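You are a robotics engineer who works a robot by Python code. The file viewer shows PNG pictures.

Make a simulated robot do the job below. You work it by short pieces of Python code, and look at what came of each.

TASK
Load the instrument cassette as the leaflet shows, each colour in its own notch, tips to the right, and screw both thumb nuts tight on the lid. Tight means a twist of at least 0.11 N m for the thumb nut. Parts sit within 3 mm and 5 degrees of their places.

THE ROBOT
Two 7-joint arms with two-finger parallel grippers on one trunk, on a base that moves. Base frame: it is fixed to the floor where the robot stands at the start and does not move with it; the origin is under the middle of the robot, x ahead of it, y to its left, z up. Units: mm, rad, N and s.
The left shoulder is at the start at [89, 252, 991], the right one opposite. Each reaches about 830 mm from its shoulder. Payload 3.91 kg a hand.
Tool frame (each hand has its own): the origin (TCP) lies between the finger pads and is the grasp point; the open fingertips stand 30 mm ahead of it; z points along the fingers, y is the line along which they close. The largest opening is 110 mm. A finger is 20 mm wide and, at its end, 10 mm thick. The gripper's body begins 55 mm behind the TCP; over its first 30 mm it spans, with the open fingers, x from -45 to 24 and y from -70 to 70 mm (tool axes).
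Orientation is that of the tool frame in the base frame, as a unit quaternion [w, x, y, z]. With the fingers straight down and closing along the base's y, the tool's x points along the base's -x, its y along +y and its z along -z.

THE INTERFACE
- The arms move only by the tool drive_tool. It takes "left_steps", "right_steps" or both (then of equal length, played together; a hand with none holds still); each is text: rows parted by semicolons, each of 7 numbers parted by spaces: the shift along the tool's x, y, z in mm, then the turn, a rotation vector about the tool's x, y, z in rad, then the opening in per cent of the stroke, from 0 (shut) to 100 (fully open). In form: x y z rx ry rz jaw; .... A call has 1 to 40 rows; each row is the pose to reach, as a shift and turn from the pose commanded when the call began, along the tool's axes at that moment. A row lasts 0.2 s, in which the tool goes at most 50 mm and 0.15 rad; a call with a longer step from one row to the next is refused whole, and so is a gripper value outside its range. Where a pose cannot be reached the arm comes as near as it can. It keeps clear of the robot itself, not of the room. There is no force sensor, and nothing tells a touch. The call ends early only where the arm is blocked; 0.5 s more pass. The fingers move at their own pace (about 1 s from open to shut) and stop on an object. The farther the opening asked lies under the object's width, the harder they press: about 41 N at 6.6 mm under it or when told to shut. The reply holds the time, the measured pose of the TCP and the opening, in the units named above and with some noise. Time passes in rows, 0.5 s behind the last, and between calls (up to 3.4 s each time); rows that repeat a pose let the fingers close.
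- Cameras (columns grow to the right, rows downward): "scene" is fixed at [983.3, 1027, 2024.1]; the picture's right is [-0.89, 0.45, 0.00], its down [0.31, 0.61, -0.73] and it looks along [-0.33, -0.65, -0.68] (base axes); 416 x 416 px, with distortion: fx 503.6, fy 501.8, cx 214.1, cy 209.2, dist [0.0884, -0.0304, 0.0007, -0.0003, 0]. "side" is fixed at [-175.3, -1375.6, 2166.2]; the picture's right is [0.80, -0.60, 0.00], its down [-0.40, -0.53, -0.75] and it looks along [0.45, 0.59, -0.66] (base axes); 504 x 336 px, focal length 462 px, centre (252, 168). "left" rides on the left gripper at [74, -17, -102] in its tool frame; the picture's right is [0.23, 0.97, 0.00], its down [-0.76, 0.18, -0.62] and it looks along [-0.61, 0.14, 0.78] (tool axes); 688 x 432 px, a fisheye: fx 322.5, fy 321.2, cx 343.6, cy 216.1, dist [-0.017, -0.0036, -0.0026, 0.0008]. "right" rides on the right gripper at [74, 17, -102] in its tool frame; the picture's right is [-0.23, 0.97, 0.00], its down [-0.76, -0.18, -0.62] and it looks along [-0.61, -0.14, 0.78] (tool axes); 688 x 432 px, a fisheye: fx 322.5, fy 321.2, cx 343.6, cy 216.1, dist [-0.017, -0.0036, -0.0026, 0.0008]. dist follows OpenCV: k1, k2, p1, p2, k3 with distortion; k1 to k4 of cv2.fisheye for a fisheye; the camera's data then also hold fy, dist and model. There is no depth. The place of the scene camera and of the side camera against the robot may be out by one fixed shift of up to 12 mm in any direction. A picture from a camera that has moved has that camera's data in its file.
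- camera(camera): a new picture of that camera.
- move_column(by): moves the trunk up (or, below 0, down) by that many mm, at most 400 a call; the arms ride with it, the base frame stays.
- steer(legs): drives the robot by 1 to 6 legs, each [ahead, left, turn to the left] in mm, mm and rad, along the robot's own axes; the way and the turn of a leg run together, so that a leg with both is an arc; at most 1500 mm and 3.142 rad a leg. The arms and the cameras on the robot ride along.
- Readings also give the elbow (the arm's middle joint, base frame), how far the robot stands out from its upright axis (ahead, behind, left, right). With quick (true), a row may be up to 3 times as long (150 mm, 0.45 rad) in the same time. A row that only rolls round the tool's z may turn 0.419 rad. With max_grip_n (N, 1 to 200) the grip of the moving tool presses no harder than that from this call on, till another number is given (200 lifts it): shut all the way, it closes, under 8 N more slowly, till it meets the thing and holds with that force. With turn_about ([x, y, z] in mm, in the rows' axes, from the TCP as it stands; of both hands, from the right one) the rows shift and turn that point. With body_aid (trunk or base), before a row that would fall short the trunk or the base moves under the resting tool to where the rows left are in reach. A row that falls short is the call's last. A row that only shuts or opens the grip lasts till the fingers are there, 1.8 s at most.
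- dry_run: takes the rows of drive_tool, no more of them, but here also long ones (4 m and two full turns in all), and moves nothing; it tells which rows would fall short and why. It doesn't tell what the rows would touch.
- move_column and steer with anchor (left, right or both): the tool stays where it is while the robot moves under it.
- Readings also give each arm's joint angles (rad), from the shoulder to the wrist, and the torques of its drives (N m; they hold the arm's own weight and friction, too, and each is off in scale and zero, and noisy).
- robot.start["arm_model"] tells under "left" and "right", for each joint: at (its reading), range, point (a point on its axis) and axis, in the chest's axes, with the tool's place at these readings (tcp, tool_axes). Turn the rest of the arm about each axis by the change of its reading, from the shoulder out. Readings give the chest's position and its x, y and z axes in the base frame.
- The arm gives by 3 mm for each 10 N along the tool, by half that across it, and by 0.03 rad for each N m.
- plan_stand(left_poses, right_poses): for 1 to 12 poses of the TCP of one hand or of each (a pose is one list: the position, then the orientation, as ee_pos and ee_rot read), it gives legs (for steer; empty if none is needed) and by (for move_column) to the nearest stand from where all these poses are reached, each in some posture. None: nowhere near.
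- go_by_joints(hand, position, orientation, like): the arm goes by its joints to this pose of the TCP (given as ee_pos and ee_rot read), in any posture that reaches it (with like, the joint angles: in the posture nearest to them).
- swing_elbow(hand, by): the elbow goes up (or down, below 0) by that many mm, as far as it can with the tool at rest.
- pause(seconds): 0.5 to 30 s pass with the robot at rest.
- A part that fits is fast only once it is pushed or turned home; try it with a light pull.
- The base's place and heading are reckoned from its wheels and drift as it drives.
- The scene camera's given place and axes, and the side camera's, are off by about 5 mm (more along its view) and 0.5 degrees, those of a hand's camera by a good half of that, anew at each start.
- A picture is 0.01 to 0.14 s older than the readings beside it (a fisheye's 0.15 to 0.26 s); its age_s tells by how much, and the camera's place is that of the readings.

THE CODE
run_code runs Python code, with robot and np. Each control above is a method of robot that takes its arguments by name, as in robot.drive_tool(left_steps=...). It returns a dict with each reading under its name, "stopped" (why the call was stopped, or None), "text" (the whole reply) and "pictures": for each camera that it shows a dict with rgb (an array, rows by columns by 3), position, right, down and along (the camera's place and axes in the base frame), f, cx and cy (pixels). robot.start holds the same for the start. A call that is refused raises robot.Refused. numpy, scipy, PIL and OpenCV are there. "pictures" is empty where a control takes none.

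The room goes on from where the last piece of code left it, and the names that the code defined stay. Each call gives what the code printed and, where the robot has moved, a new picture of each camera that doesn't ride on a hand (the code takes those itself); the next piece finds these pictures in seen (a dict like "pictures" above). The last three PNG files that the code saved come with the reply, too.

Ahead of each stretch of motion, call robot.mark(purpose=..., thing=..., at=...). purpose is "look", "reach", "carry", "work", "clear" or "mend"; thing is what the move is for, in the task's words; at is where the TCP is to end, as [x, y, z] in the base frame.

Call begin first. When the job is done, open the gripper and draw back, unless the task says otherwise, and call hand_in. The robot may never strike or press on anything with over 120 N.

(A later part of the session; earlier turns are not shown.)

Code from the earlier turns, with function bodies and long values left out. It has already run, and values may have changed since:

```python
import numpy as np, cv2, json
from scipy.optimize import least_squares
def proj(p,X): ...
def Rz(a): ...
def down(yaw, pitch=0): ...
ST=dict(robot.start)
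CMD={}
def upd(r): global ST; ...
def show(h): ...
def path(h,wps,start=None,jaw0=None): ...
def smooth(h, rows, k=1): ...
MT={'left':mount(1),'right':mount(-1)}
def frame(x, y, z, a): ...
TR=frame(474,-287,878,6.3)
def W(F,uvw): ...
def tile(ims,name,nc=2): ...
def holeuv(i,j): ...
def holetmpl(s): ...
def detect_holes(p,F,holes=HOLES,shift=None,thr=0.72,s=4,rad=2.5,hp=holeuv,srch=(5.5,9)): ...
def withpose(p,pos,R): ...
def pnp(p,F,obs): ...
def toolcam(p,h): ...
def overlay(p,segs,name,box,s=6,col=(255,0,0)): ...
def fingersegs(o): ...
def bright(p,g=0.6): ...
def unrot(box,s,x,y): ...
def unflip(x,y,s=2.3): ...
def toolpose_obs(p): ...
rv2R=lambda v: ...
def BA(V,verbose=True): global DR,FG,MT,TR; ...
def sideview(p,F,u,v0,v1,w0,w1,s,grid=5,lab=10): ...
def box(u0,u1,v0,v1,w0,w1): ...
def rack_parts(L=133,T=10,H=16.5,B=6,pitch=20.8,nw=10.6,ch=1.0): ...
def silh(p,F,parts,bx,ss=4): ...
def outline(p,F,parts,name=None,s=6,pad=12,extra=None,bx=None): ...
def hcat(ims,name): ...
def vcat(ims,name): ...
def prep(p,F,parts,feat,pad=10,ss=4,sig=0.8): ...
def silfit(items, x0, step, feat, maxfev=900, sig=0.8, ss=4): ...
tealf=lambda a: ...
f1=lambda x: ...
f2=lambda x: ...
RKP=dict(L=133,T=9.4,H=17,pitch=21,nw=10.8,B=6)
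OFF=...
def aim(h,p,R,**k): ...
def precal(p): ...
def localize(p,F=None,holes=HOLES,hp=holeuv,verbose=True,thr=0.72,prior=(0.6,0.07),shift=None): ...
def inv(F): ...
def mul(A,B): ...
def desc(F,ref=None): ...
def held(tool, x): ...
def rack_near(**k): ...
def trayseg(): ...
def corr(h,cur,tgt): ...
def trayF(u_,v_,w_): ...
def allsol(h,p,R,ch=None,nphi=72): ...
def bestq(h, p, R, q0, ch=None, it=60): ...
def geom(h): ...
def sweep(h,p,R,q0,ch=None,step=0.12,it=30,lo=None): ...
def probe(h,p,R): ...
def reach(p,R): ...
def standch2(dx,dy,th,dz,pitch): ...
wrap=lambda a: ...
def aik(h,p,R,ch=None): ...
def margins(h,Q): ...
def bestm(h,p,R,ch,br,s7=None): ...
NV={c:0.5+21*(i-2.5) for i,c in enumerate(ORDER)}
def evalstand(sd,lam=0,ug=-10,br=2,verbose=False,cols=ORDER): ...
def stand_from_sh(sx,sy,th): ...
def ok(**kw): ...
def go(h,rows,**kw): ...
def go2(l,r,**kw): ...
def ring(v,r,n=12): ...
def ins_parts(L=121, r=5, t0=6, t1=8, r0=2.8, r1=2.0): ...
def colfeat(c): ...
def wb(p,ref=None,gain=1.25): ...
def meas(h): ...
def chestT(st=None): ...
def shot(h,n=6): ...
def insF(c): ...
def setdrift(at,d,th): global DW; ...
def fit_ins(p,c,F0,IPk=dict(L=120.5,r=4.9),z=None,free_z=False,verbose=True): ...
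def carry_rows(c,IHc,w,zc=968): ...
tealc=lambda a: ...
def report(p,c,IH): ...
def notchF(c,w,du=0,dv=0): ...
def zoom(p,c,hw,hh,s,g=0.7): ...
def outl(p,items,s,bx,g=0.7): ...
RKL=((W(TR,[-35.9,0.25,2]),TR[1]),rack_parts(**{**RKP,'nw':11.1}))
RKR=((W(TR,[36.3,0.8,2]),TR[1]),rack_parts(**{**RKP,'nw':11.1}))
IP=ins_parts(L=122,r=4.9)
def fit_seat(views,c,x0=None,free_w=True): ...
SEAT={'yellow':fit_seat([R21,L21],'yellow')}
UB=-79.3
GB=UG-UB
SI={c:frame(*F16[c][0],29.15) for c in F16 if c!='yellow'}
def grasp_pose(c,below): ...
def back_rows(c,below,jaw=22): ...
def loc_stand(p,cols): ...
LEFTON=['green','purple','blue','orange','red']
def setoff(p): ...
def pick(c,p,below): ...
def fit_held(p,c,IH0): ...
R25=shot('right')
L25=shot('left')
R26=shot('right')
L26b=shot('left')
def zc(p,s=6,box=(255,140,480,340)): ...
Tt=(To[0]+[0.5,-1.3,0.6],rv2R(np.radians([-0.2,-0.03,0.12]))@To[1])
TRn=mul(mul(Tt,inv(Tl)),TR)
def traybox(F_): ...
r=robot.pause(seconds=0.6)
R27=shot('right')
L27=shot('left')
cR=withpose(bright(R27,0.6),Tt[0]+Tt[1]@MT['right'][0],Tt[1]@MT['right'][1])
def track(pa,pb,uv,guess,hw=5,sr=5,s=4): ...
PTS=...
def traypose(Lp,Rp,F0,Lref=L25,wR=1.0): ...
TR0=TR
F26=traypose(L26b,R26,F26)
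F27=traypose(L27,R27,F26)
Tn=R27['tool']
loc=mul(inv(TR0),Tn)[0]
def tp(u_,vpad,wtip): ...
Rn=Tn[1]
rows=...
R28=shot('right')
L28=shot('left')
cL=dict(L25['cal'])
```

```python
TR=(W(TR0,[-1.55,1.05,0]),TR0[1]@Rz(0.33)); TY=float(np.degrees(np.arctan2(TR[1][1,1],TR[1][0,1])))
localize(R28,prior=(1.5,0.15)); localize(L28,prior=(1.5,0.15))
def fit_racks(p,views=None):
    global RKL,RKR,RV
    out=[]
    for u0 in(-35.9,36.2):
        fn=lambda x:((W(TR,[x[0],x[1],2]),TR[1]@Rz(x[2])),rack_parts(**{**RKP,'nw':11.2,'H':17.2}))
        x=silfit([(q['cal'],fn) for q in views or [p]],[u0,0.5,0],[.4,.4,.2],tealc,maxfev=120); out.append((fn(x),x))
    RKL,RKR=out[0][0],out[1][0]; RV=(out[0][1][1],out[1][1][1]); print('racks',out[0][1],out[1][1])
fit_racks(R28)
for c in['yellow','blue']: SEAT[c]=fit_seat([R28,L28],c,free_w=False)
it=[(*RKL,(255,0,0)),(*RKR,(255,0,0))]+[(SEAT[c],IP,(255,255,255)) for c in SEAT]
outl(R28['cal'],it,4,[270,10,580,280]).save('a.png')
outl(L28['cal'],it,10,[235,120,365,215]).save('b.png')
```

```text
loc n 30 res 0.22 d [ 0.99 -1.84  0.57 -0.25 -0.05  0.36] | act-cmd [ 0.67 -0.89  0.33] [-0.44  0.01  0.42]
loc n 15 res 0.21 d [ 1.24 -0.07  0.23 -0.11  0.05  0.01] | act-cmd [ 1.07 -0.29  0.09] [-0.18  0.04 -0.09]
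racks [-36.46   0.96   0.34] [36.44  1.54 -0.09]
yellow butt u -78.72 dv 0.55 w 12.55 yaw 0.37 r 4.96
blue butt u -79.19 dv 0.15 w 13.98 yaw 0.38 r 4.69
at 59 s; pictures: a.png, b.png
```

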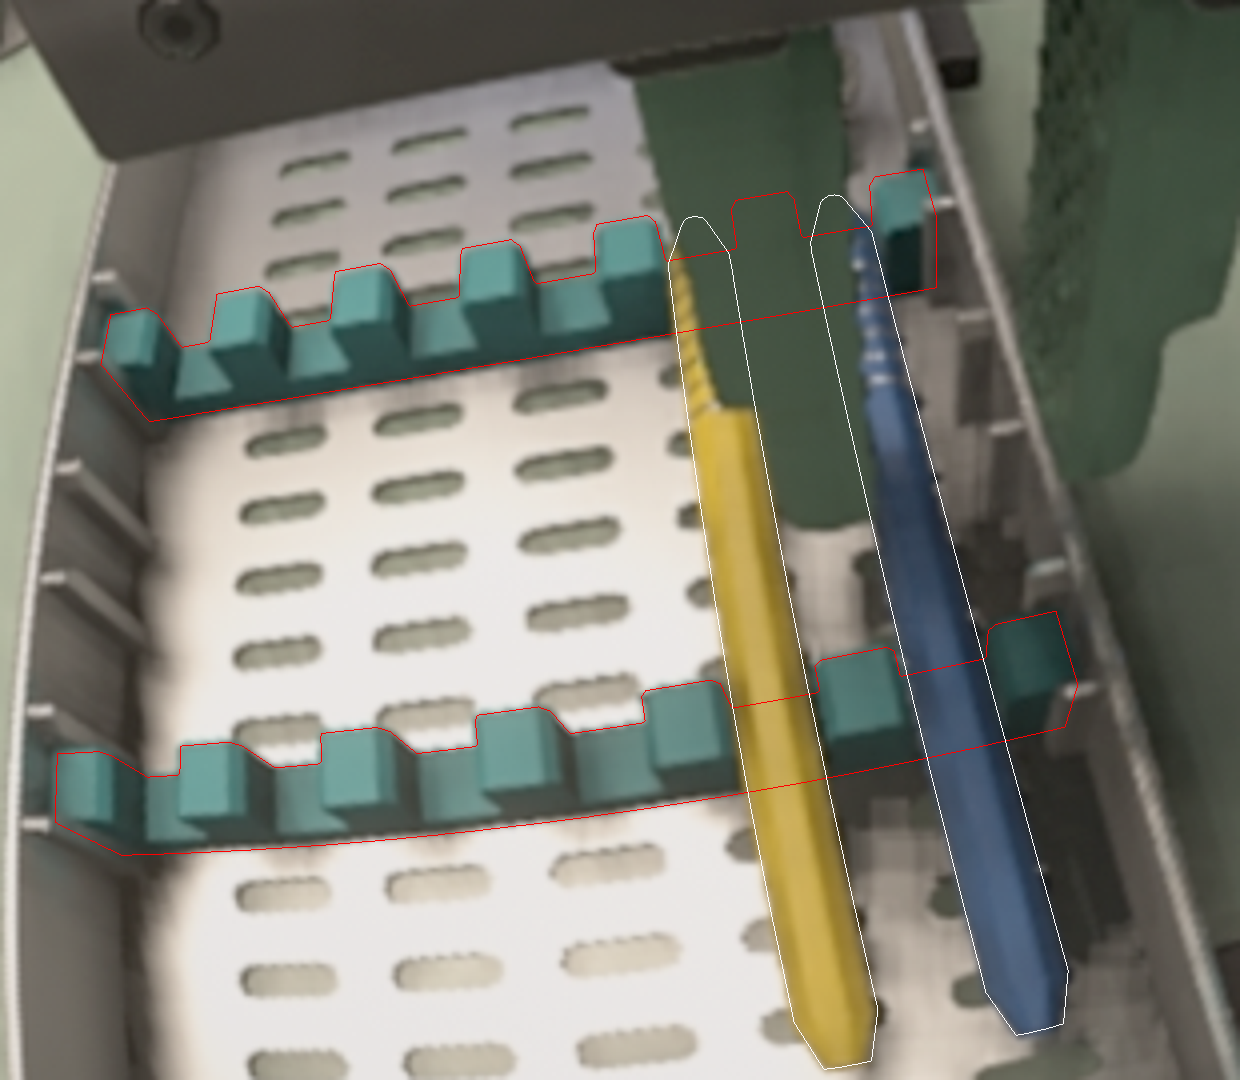

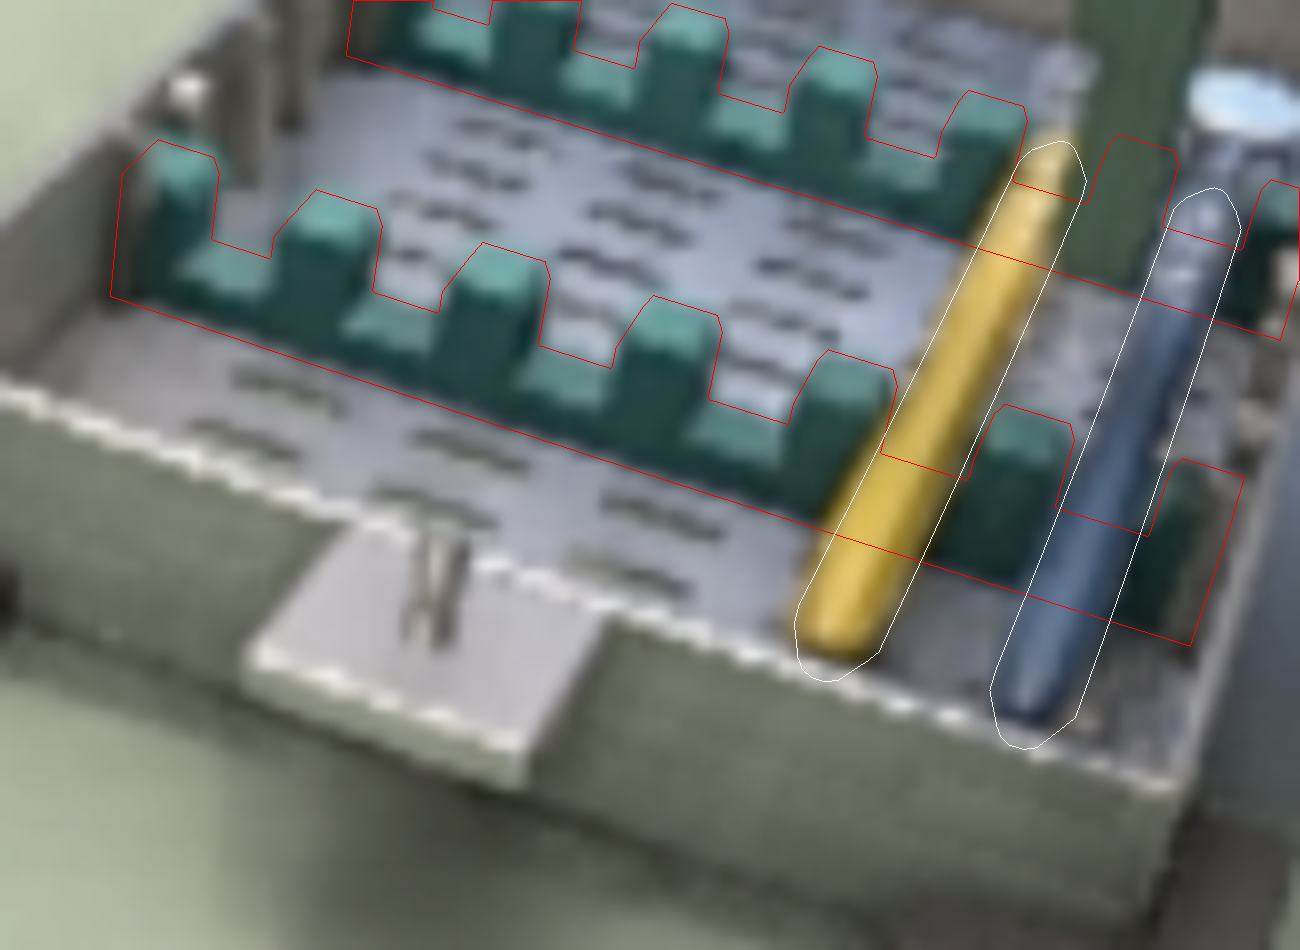

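```python
def notchF(c,w,du=0,dv=0):
    yaw=np.degrees((RV[1]-RV[0])/72); v_b=RV[0]-0.5+(UB+36)*np.tan(np.radians(yaw))
    return (W(TR,[UB+du,NV[c]+dv+v_b,w]),TR[1]@Rz(-90+yaw))
def report(p,c,IH):
    Fh=held(p['tool'],IH); G=mul(inv(TR),Fh); d=G[1][:,1]
    at=lambda uu:G[0]+d*(uu-G[0][0])/d[0]
    print(c,'butt u %.2f | left notch off %.2f w %.2f | right notch off %.2f w %.2f | roll %.2f'%(G[0][0],at(-36)[1]-NV[c]-RV[0]+.5,at(-36)[2],at(36)[1]-NV[c]-RV[1]+.5,at(36)[2],np.degrees(G[1][1,2])))
    return Fh
OFF_S=(np.array([0.7,0.0,-1.0]),np.radians([-0.1,0,0.05])); OFF_T=(np.array([-0.3,-1.8,0.5]),np.radians([-0.35,0.0,0.25]))
def fetch(c,below=2.2,lift=None,hover=27):
    global R_h,L_h
    OFF['right']=OFF_S
    rows,g=back_rows(c,below)
    robot.mark(purpose='reach',thing=c+' instrument',at=g.tolist())
    go('right',rows)
    p=shot('right'); loc_stand(p,LEFTON)
    e=mul(inv(p['tool']),SI[c])[0]; print('seen from tool',e)
    assert abs(e[1])<3 and abs(e[0]-GB)<4 and abs(e[2]-(50-below))<3.5
    IH,q=pick(c,p,below); LEFTON.remove(c)
    assert 7<ST['right_opening']<9.8
    OFF['right']=OFF_T
    rows,T=carry_rows(c,IH,hover,zc=970)
    robot.mark(purpose='carry',thing=c+' instrument',at=[float(v) for v in T[0]-[0,0,hover-13]])
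    go('right',rows)
    R_h=shot('right'); L_h=shot('left'); localize(R_h,prior=(1.5,0.15)); localize(L_h,prior=(1.5,0.15))
    IH=fit_held(R_h,c,IH); print(np.round(IH,2)); Fh=report(R_h,c,IH); views(R_h,L_h,Fh)
    return IH,Fh
def views(Rp,Lp,Fh=None):
    it=[(*RKL,(255,0,0)),(*RKR,(255,0,0))]+([(Fh,IP,(255,255,255))] if Fh is not None else [])
    uv=proj(Rp['cal'],W(TR,[[-85,-70,20],[-85,70,20],[60,70,20],[60,-70,20]])); b=np.r_[np.maximum(uv.min(0)-8,0),np.minimum(uv.max(0)+8,[688,290])].astype(int)
    outl(Rp['cal'],it,4,b).save('a.png'); outl(Lp['cal'],it,9,[230,115,380,225]).save('b.png')
p0,R0_=CMD['right']
_br=back_rows
def back_rows(c,below,jaw=22):
    g,Rg=grasp_pose(c,below); p0,R0_=CMD['right']; e=aim('right',g+[0,0,20],Rg)
    a=p0+[8,-6,0]; a[2]=966; b=e['p']+[-12,7,0]; b[2]=960; m=0.5*(a+b)+[-8,-8,6]
    up=[dict(p=np.r_[p0[:2],952],n=1)] if p0[2]<945 else []
    rows=path('right',up+[dict(p=a,R=down(-77),n=1,jaw=jaw),dict(p=m,R=down(-26),n=7),dict(p=b,R=down(25),n=7),dict(p=e['p'],R=e['R'],n=1)])
    rows=rows[:len(up)]+smooth('right',rows)[len(up):]; return rows+[rows[-1]]*2,g
IHg,Fh=fetch('green')
```

```text
right t 63.4 pos [ 677.72 -411.21  944.5 ] err [-0.35 -1.45 -0.2 ] rot err deg [-0.13  0.11 -0.11] open 24.0 stopped None
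   q [-0.421, 2.243, 1.225, 1.503, 1.88, -1.665, 0.253] tau [18.35, 3.76, 8.19, -1.95, -0.05, 0.06, -0.01] elbow [441.6, -599.5, 1096.4] chest [126.1, -157.7, 1004.5]
stand loc d [ 2.74  0.39 -0.2  -0.17] | act-cmd [ 2.56 -0.16 -1.13] [-0.17  0.14 -0.28]
seen from tool [70.22  0.64 47.86]
right t 64.7 pos [ 675.83 -410.59  924.9 ] err [-0.38 -1.    0.07] rot err deg [ 0.08  0.09 -0.1 ] open 7.9 stopped None
   q [-0.442, 2.224, 1.21, 1.539, 1.866, -1.62, 0.258] tau [18.12, 4.61, 8.04, -2.04, 0.03, 0.02, -0.05] elbow [441.4, -602.6, 1090.7] chest [126.1, -157.8, 1004.5]
stand loc d [ 2.64  0.19 -0.71 -0.4 ] | act-cmd [ 2.72  0.21 -0.44] [ 0.04  0.06 -0.39]
in hand [69.63  0.23 28.49  0.39  0.  ]
right t 69.1 pos [ 465.8  -276.18  935.5 ] err [-1.09  1.04 -0.3 ] rot err deg [0.04 0.27 0.3 ] open 7.9 stopped None
   q [-0.061, 2.37, 1.065, 2.246, 2.149, -1.342, 2.885] tau [12.34, 3.46, 6.0, -3.7, -0.08, 0.13, -0.03] elbow [408.4, -575.9, 1178.2] chest [127.0, -157.2, 1001.7]
loc n 15 res 0.24 d [ 1.56 -0.78  0.78 -0.27 -0.04  0.14] | act-cmd [ 0.82 -0.06  0.5 ] [-0.2   0.25  0.46]
loc n 9 res 0.13 d [ 0.97  0.82  1.01 -0.03 -0.02 -0.07] | act-cmd [0.7  0.6  0.87] [-0.11 -0.02 -0.17]
[69.59  0.04 28.49  0.26  0.  ]
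green butt u -80.93 | left notch off 0.74 w 27.08 | right notch off 0.68 w 26.85 | roll 0.23
at 69 s; pictures: scene, side, a.png, b.png
```

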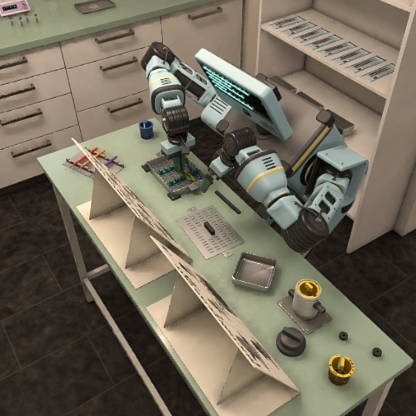

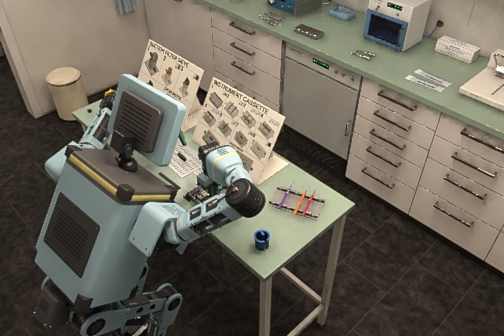

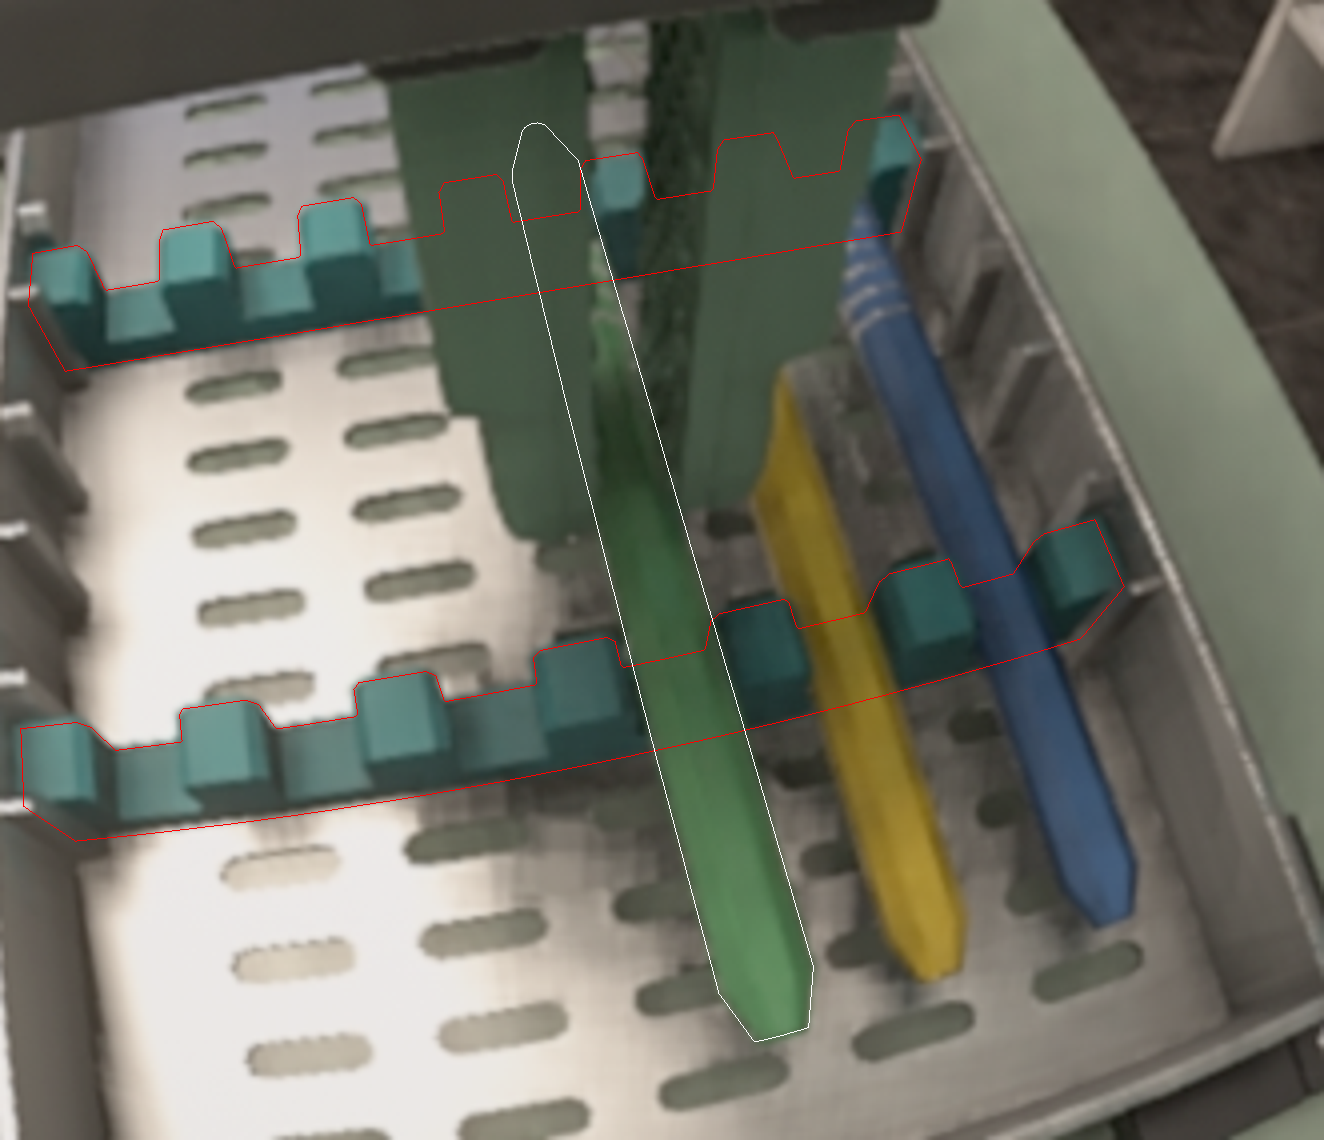

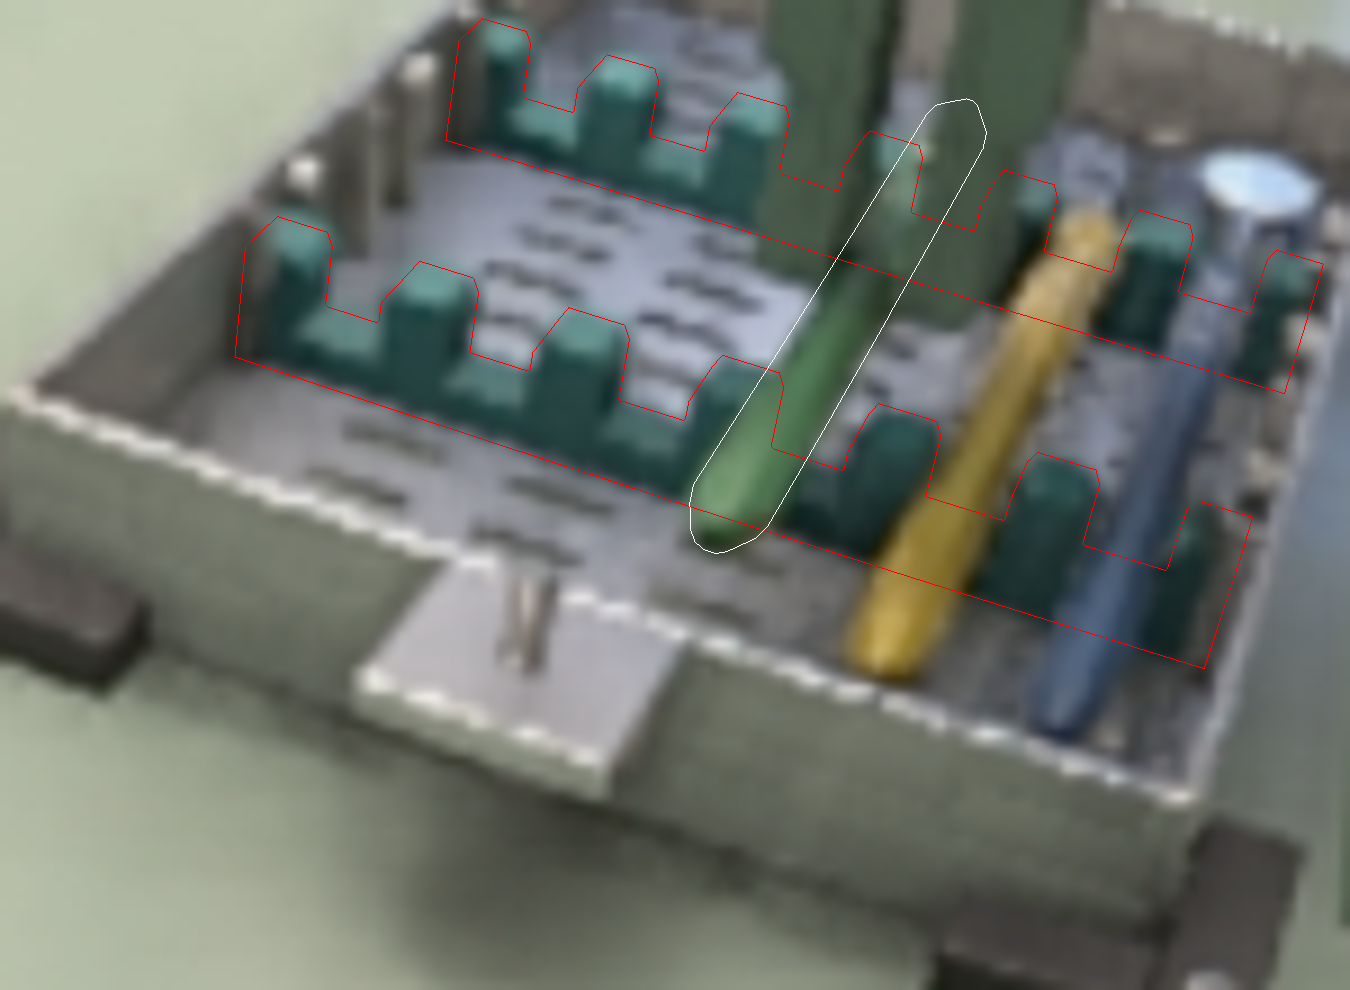

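```python
def insert(c,IH,Fh,w=13.2,dv=0.2):
    global R_h,L_h
    c1=corr('right',Fh,notchF(c,24,dv=dv)); c2=corr('right',Fh,notchF(c,w,dv=dv))
    go('right',path('right',[dict(p=c1[0],R=c1[1],n=1),dict(p=c2[0],R=c2[1],n=3,hold=2)]))
    R_h=shot('right'); L_h=shot('left'); localize(R_h,prior=(1.5,0.15)); localize(L_h,prior=(1.5,0.15))
    IH2=fit_held(R_h,c,IH); print(np.round(IH2,2)); Fh=report(R_h,c,IH2); views(R_h,L_h,Fh); return Fh
Fh=insert('green',IHg,Fh)
```

```text
right t 70.4 pos [ 465.38 -278.48  923.  ] err [-1.07  0.35  1.01] rot err deg [-0.18 -0.07  0.08] open 7.9 stopped None
   q [-0.087, 2.367, 1.059, 2.269, 2.107, -1.326, 2.911] tau [12.91, 3.24, 6.43, -4.27, -0.28, 0.18, -0.12] elbow [412.7, -571.3, 1174.4] chest [126.7, -157.3, 1002.0]
loc n 15 res 0.29 d [ 1.4  -0.16  1.19 -0.44  0.01  0.2 ] | act-cmd [0.46 0.48 1.5 ] [-0.6   0.06  0.3 ]
loc n 7 res 0.25 d [ 1.04  0.38  0.79 -0.02 -0.02 -0.03] | act-cmd [0.68 0.16 0.65] [-0.1  -0.03 -0.13]
[69.66  0.09 28.49  0.31  0.  ]
green butt u -79.75 | left notch off 0.07 w 14.01 | right notch off -0.19 w 14.54 | roll -0.14
at 70 s; pictures: scene, side, a.png, b.png
```

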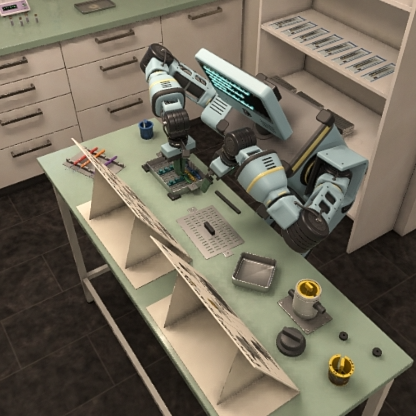

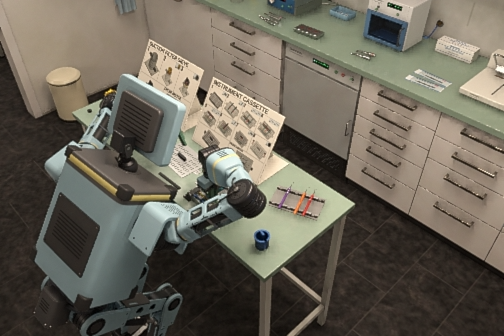

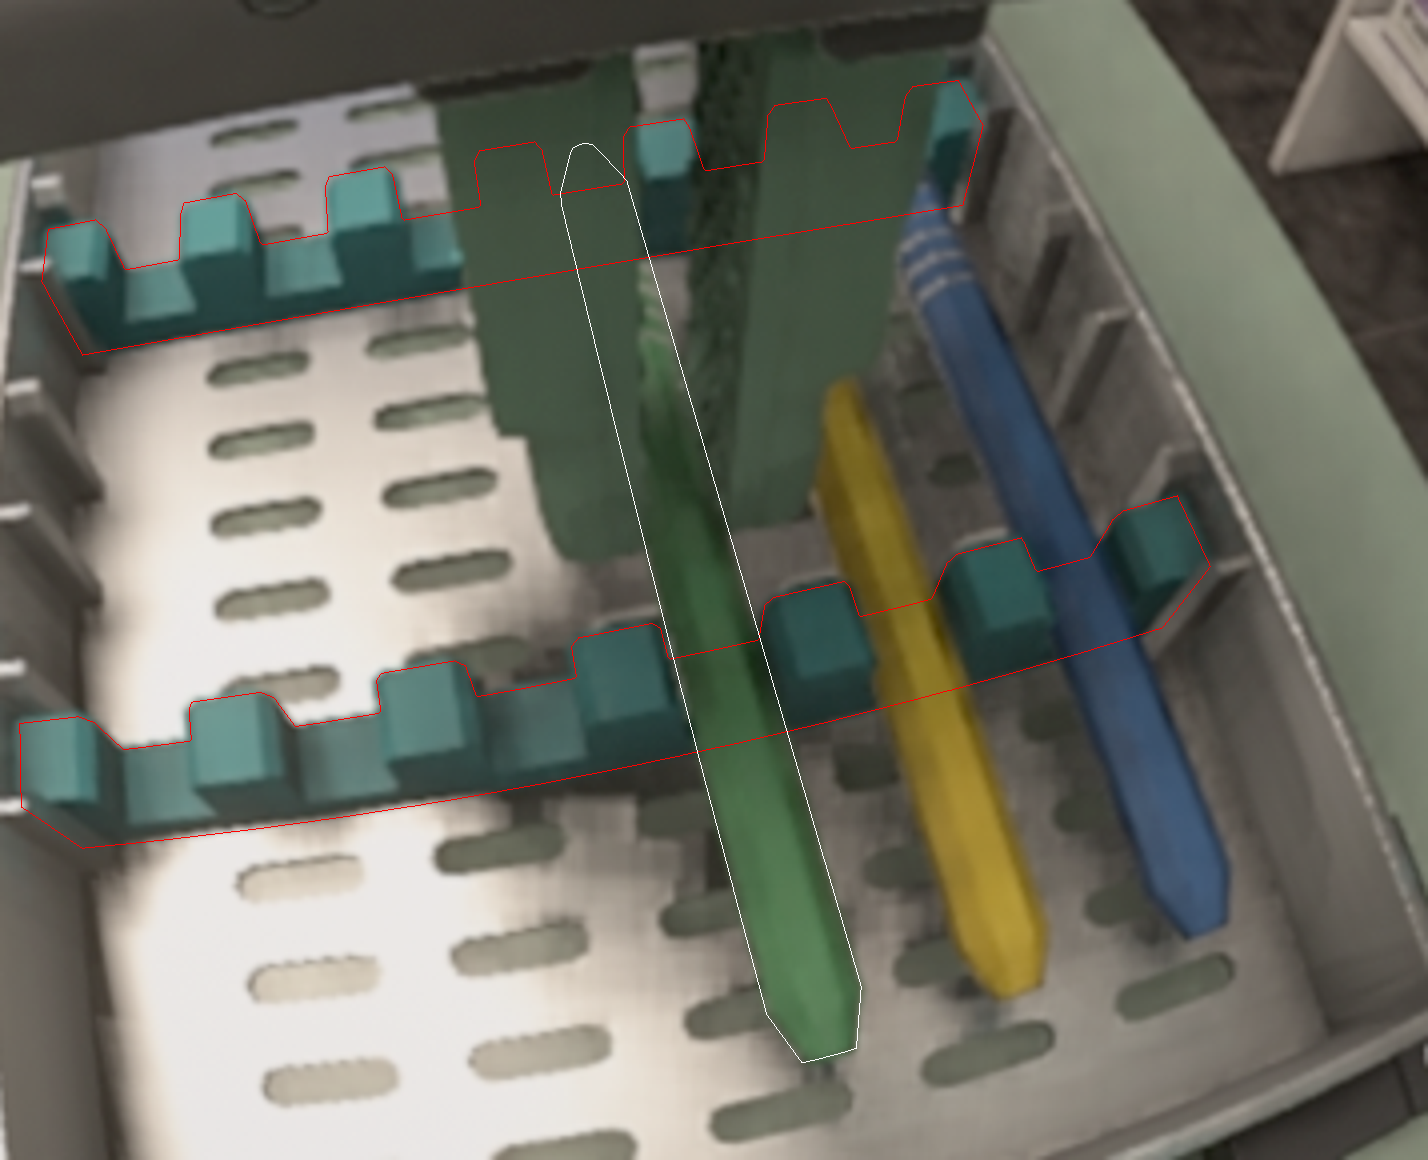

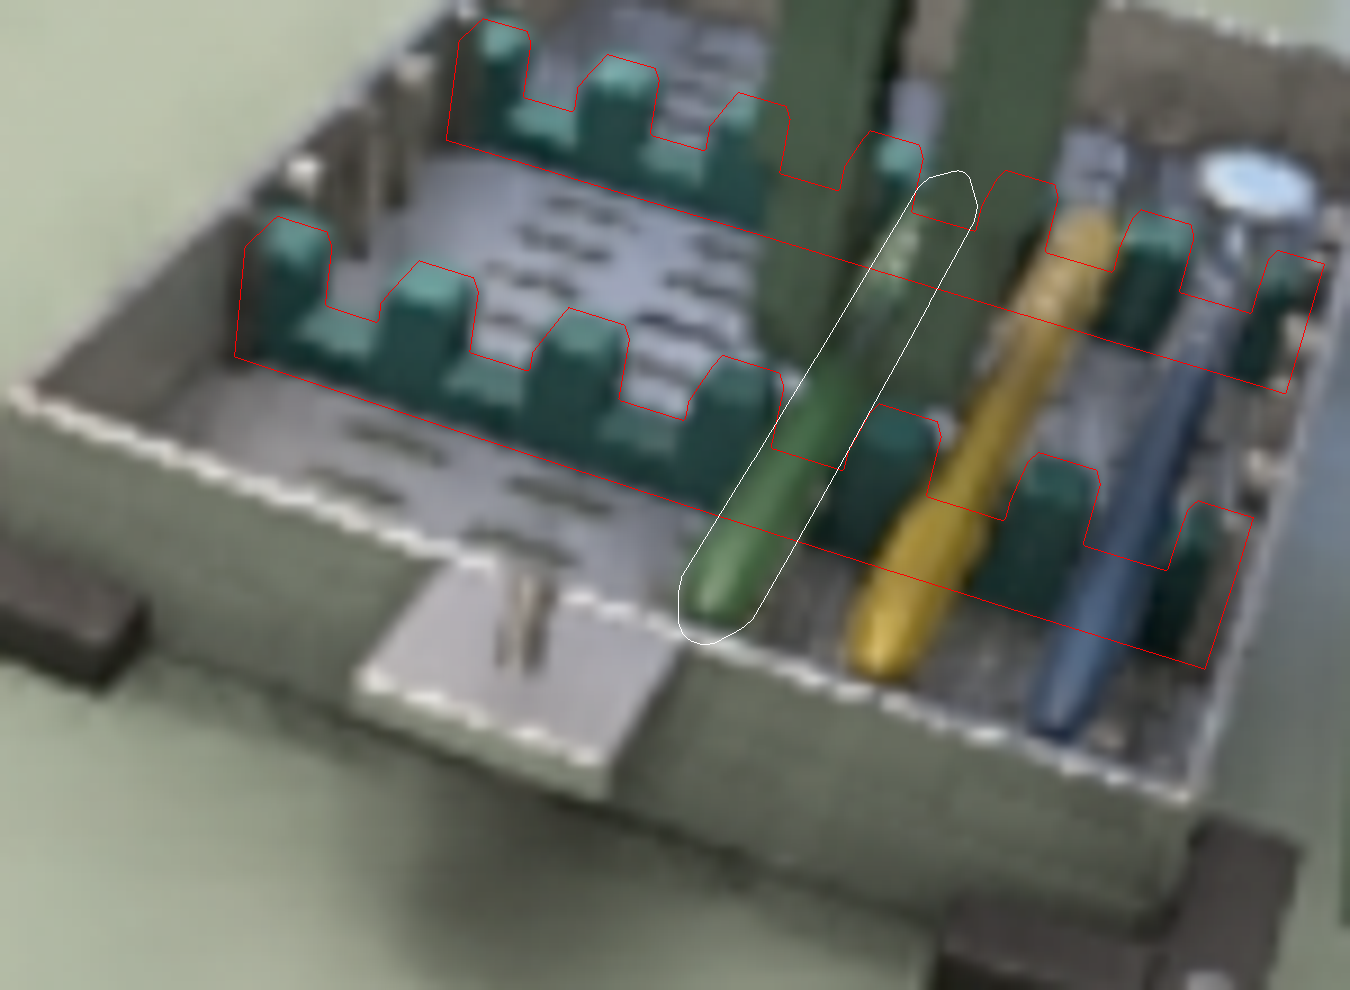

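```python
def release(c,jaw=10.6,dv=0.45,up=26):
    global R_h,L_h
    p0,R0_=CMD['right']; s_=TR[1]@np.array([0,dv,0])
    robot.mark(purpose='clear',thing=c+' instrument',at=[float(v) for v in p0+[0,0,up]])
    go('right',path('right',[dict(p=p0+s_+[0,0,0.8],jaw=jaw,n=1,hold=2),dict(p=p0+s_+[0,0,10],n=1),dict(p=p0+s_+[0,0,up],n=1,hold=1)]))
    R_h=shot('right'); L_h=shot('left'); localize(R_h,prior=(1.5,0.15)); localize(L_h,prior=(1.5,0.15))
    SEAT[c]=fit_seat([R_h,L_h],c,free_w=False); views(R_h,L_h,SEAT[c])
release('green')
```

```text
right t 71.8 pos [ 466.48 -278.79  948.3 ] err [-0.42 -0.01  0.31] rot err deg [-0.1   0.01  0.09] open 12.2 stopped None
   q [-0.044, 2.365, 1.084, 2.231, 2.169, -1.375, 2.878] tau [12.06, 3.57, 6.1, -4.16, 0.01, -0.05, -0.06] elbow [404.6, -576.6, 1184.0] chest [126.8, -157.2, 1002.0]
loc n 10 res 0.38 d [ 0.72 -0.73 -5.85 -0.13  0.03  0.14] | act-cmd [ 0.66 -0.39 -5.93] [-0.18  0.07  0.27]
loc n 10 res 0.13 d [ 0.96  0.55  0.68 -0.06 -0.02 -0.03] | act-cmd [0.6  0.33 0.65] [-0.13 -0.03 -0.13]
green butt u -79.36 dv -0.47 w 14.70 yaw 0.12 r 4.51
at 72 s; pictures: scene, side, a.png, b.png
```

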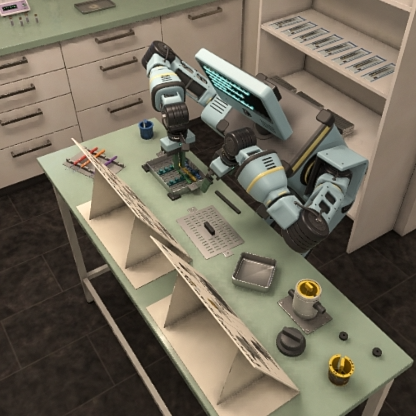

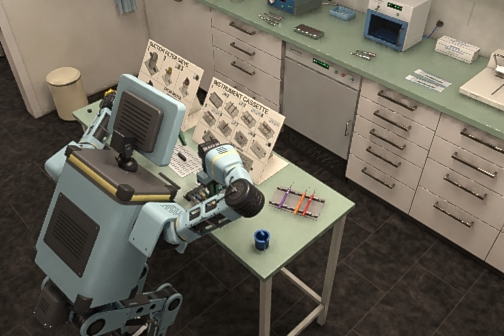

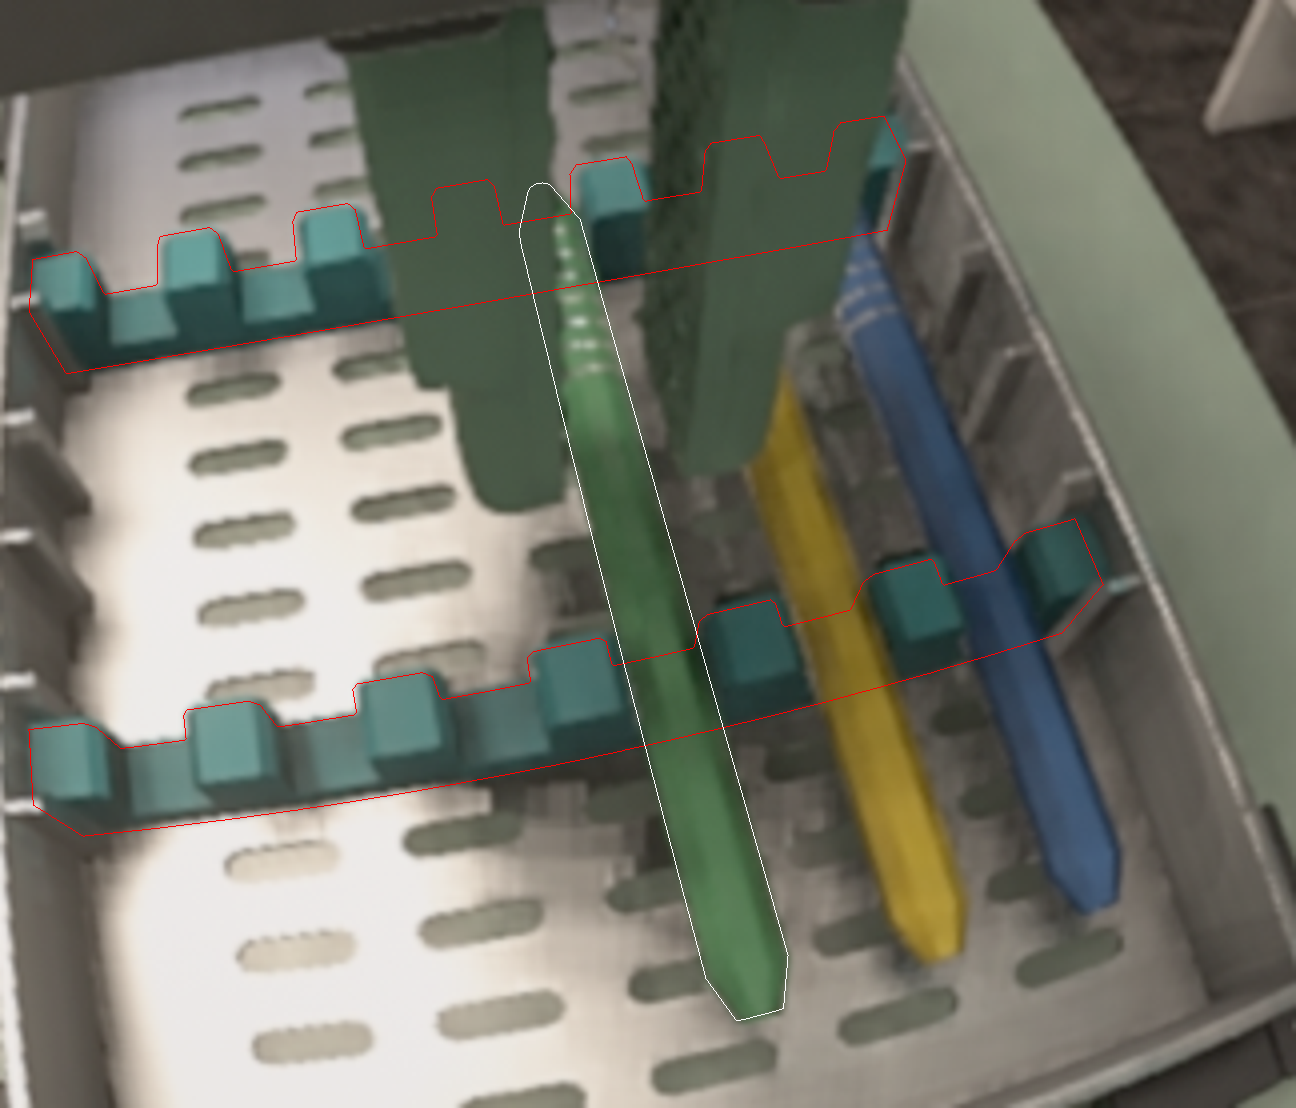

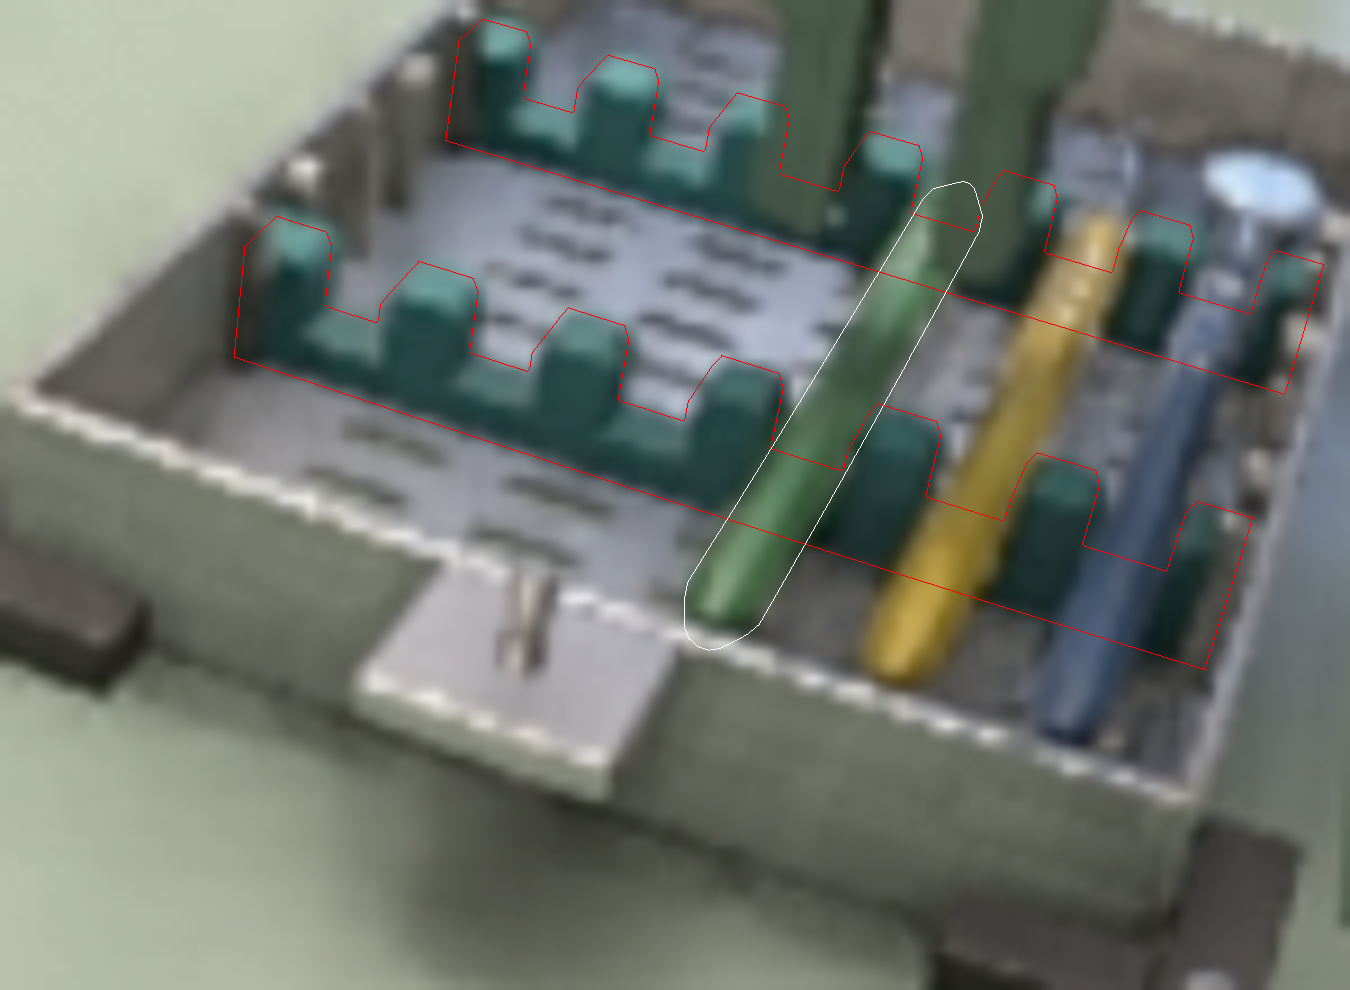

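```python
localize(R_h,prior=(8,0.15)); fit_racks(R_h)
for c in['blue','yellow','green']: SEAT[c]=fit_seat([R_h,L_h],c,free_w=False)
OFF_S=(np.array([1.2,0.0,-1.0]),np.radians([-0.1,0,0.0])); OFF_T=(np.array([0.7,0,0.5]),np.radians([-0.25,0.2,0.35]))
IHr,Fh=fetch('red')
fit_racks(R_h); Fh=report(R_h,'red',IHr)
```

```text
loc n 10 res 0.36 d [ 0.72 -0.75 -5.91 -0.13  0.02  0.14] | act-cmd [ 0.66 -0.41 -6.  ] [-0.18  0.06  0.27]
racks [-36.12   0.01   0.75] [36.29  0.45 -0.09]
blue butt u -79.43 dv -0.60 w 15.31 yaw -0.01 r 4.57
yellow butt u -78.83 dv -1.33 w 14.74 yaw 0.03 r 4.98
green butt u -79.35 dv -0.46 w 14.80 yaw 0.14 r 4.51
right t 75.7 pos [ 741.5  -519.47  944.1 ] err [-1.    0.88 -0.6 ] rot err deg [-0.15 -0.25  0.29] open 23.7 stopped None
   q [-0.447, 2.26, 1.147, 1.073, 1.855, -1.682, -0.175] tau [18.86, 5.26, 7.11, -1.85, -0.04, 0.03, -0.01] elbow [447.9, -593.0, 1088.6] chest [126.3, -157.6, 1001.7]
stand loc d [ 0.96 -0.24  0.57  0.  ] | act-cmd [-0.37  0.84 -0.3 ] [-0.1  -0.22  0.25]
seen from tool [68.   -1.1  48.27]
right t 77.0 pos [ 744.79 -520.89  924.2 ] err [0.72 0.3  0.2 ] rot err deg [ 0.09 -0.06 -0.04] open 8.1 stopped None
   q [-0.478, 2.255, 1.136, 1.077, 1.859, -1.649, -0.168] tau [18.87, 5.27, 7.03, -2.07, -0.01, -0.11, -0.09] elbow [450.0, -593.3, 1080.7] chest [126.2, -157.6, 1001.8]
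stand loc d [ 1.07 -0.49  0.42 -0.03] | act-cmd [1.07 1.2  0.32] [ 0.12 -0.02 -0.05]
in hand [69.56  0.12 28.42  0.35  0.  ]
right t 81.3 pos [ 485.09 -277.19  932.6 ] err [-0.75 -0.7  -3.13] rot err deg [-0.15 -0.04  0.1 ] open 8.1 stopped None
   q [-0.103, 2.374, 1.072, 2.196, 2.115, -1.363, 2.862] tau [13.99, 2.49, 6.83, -3.88, 0.03, -0.04, -0.13] elbow [415.9, -573.5, 1172.2] chest [125.8, -157.7, 1002.1]
loc n 10 res 0.20 d [ 1.34 -0.9   1.76 -0.07 -0.04  0.07] | act-cmd [ 0.42 -0.82 -0.93] [-0.23 -0.01  0.18]
loc n 4 res 0.34 d [ 1.15  0.72  1.25 -0.03 -0.04 -0.11] | act-cmd [0.88 0.5  1.12] [-0.02 -0.02 -0.17]
[69.88 -0.02 28.42  0.28  0.  ]
red butt u -78.83 | left notch off -0.55 w 25.57 | right notch off -1.11 w 25.58 | roll -0.21
racks [-35.78   0.15   0.34] [36.27  0.44 -0.23]
red butt u -78.83 | left notch off -0.68 w 25.57 | right notch off -1.10 w 25.58 | roll -0.21
at 81 s; pictures: scene, side, a.png, b.png
```

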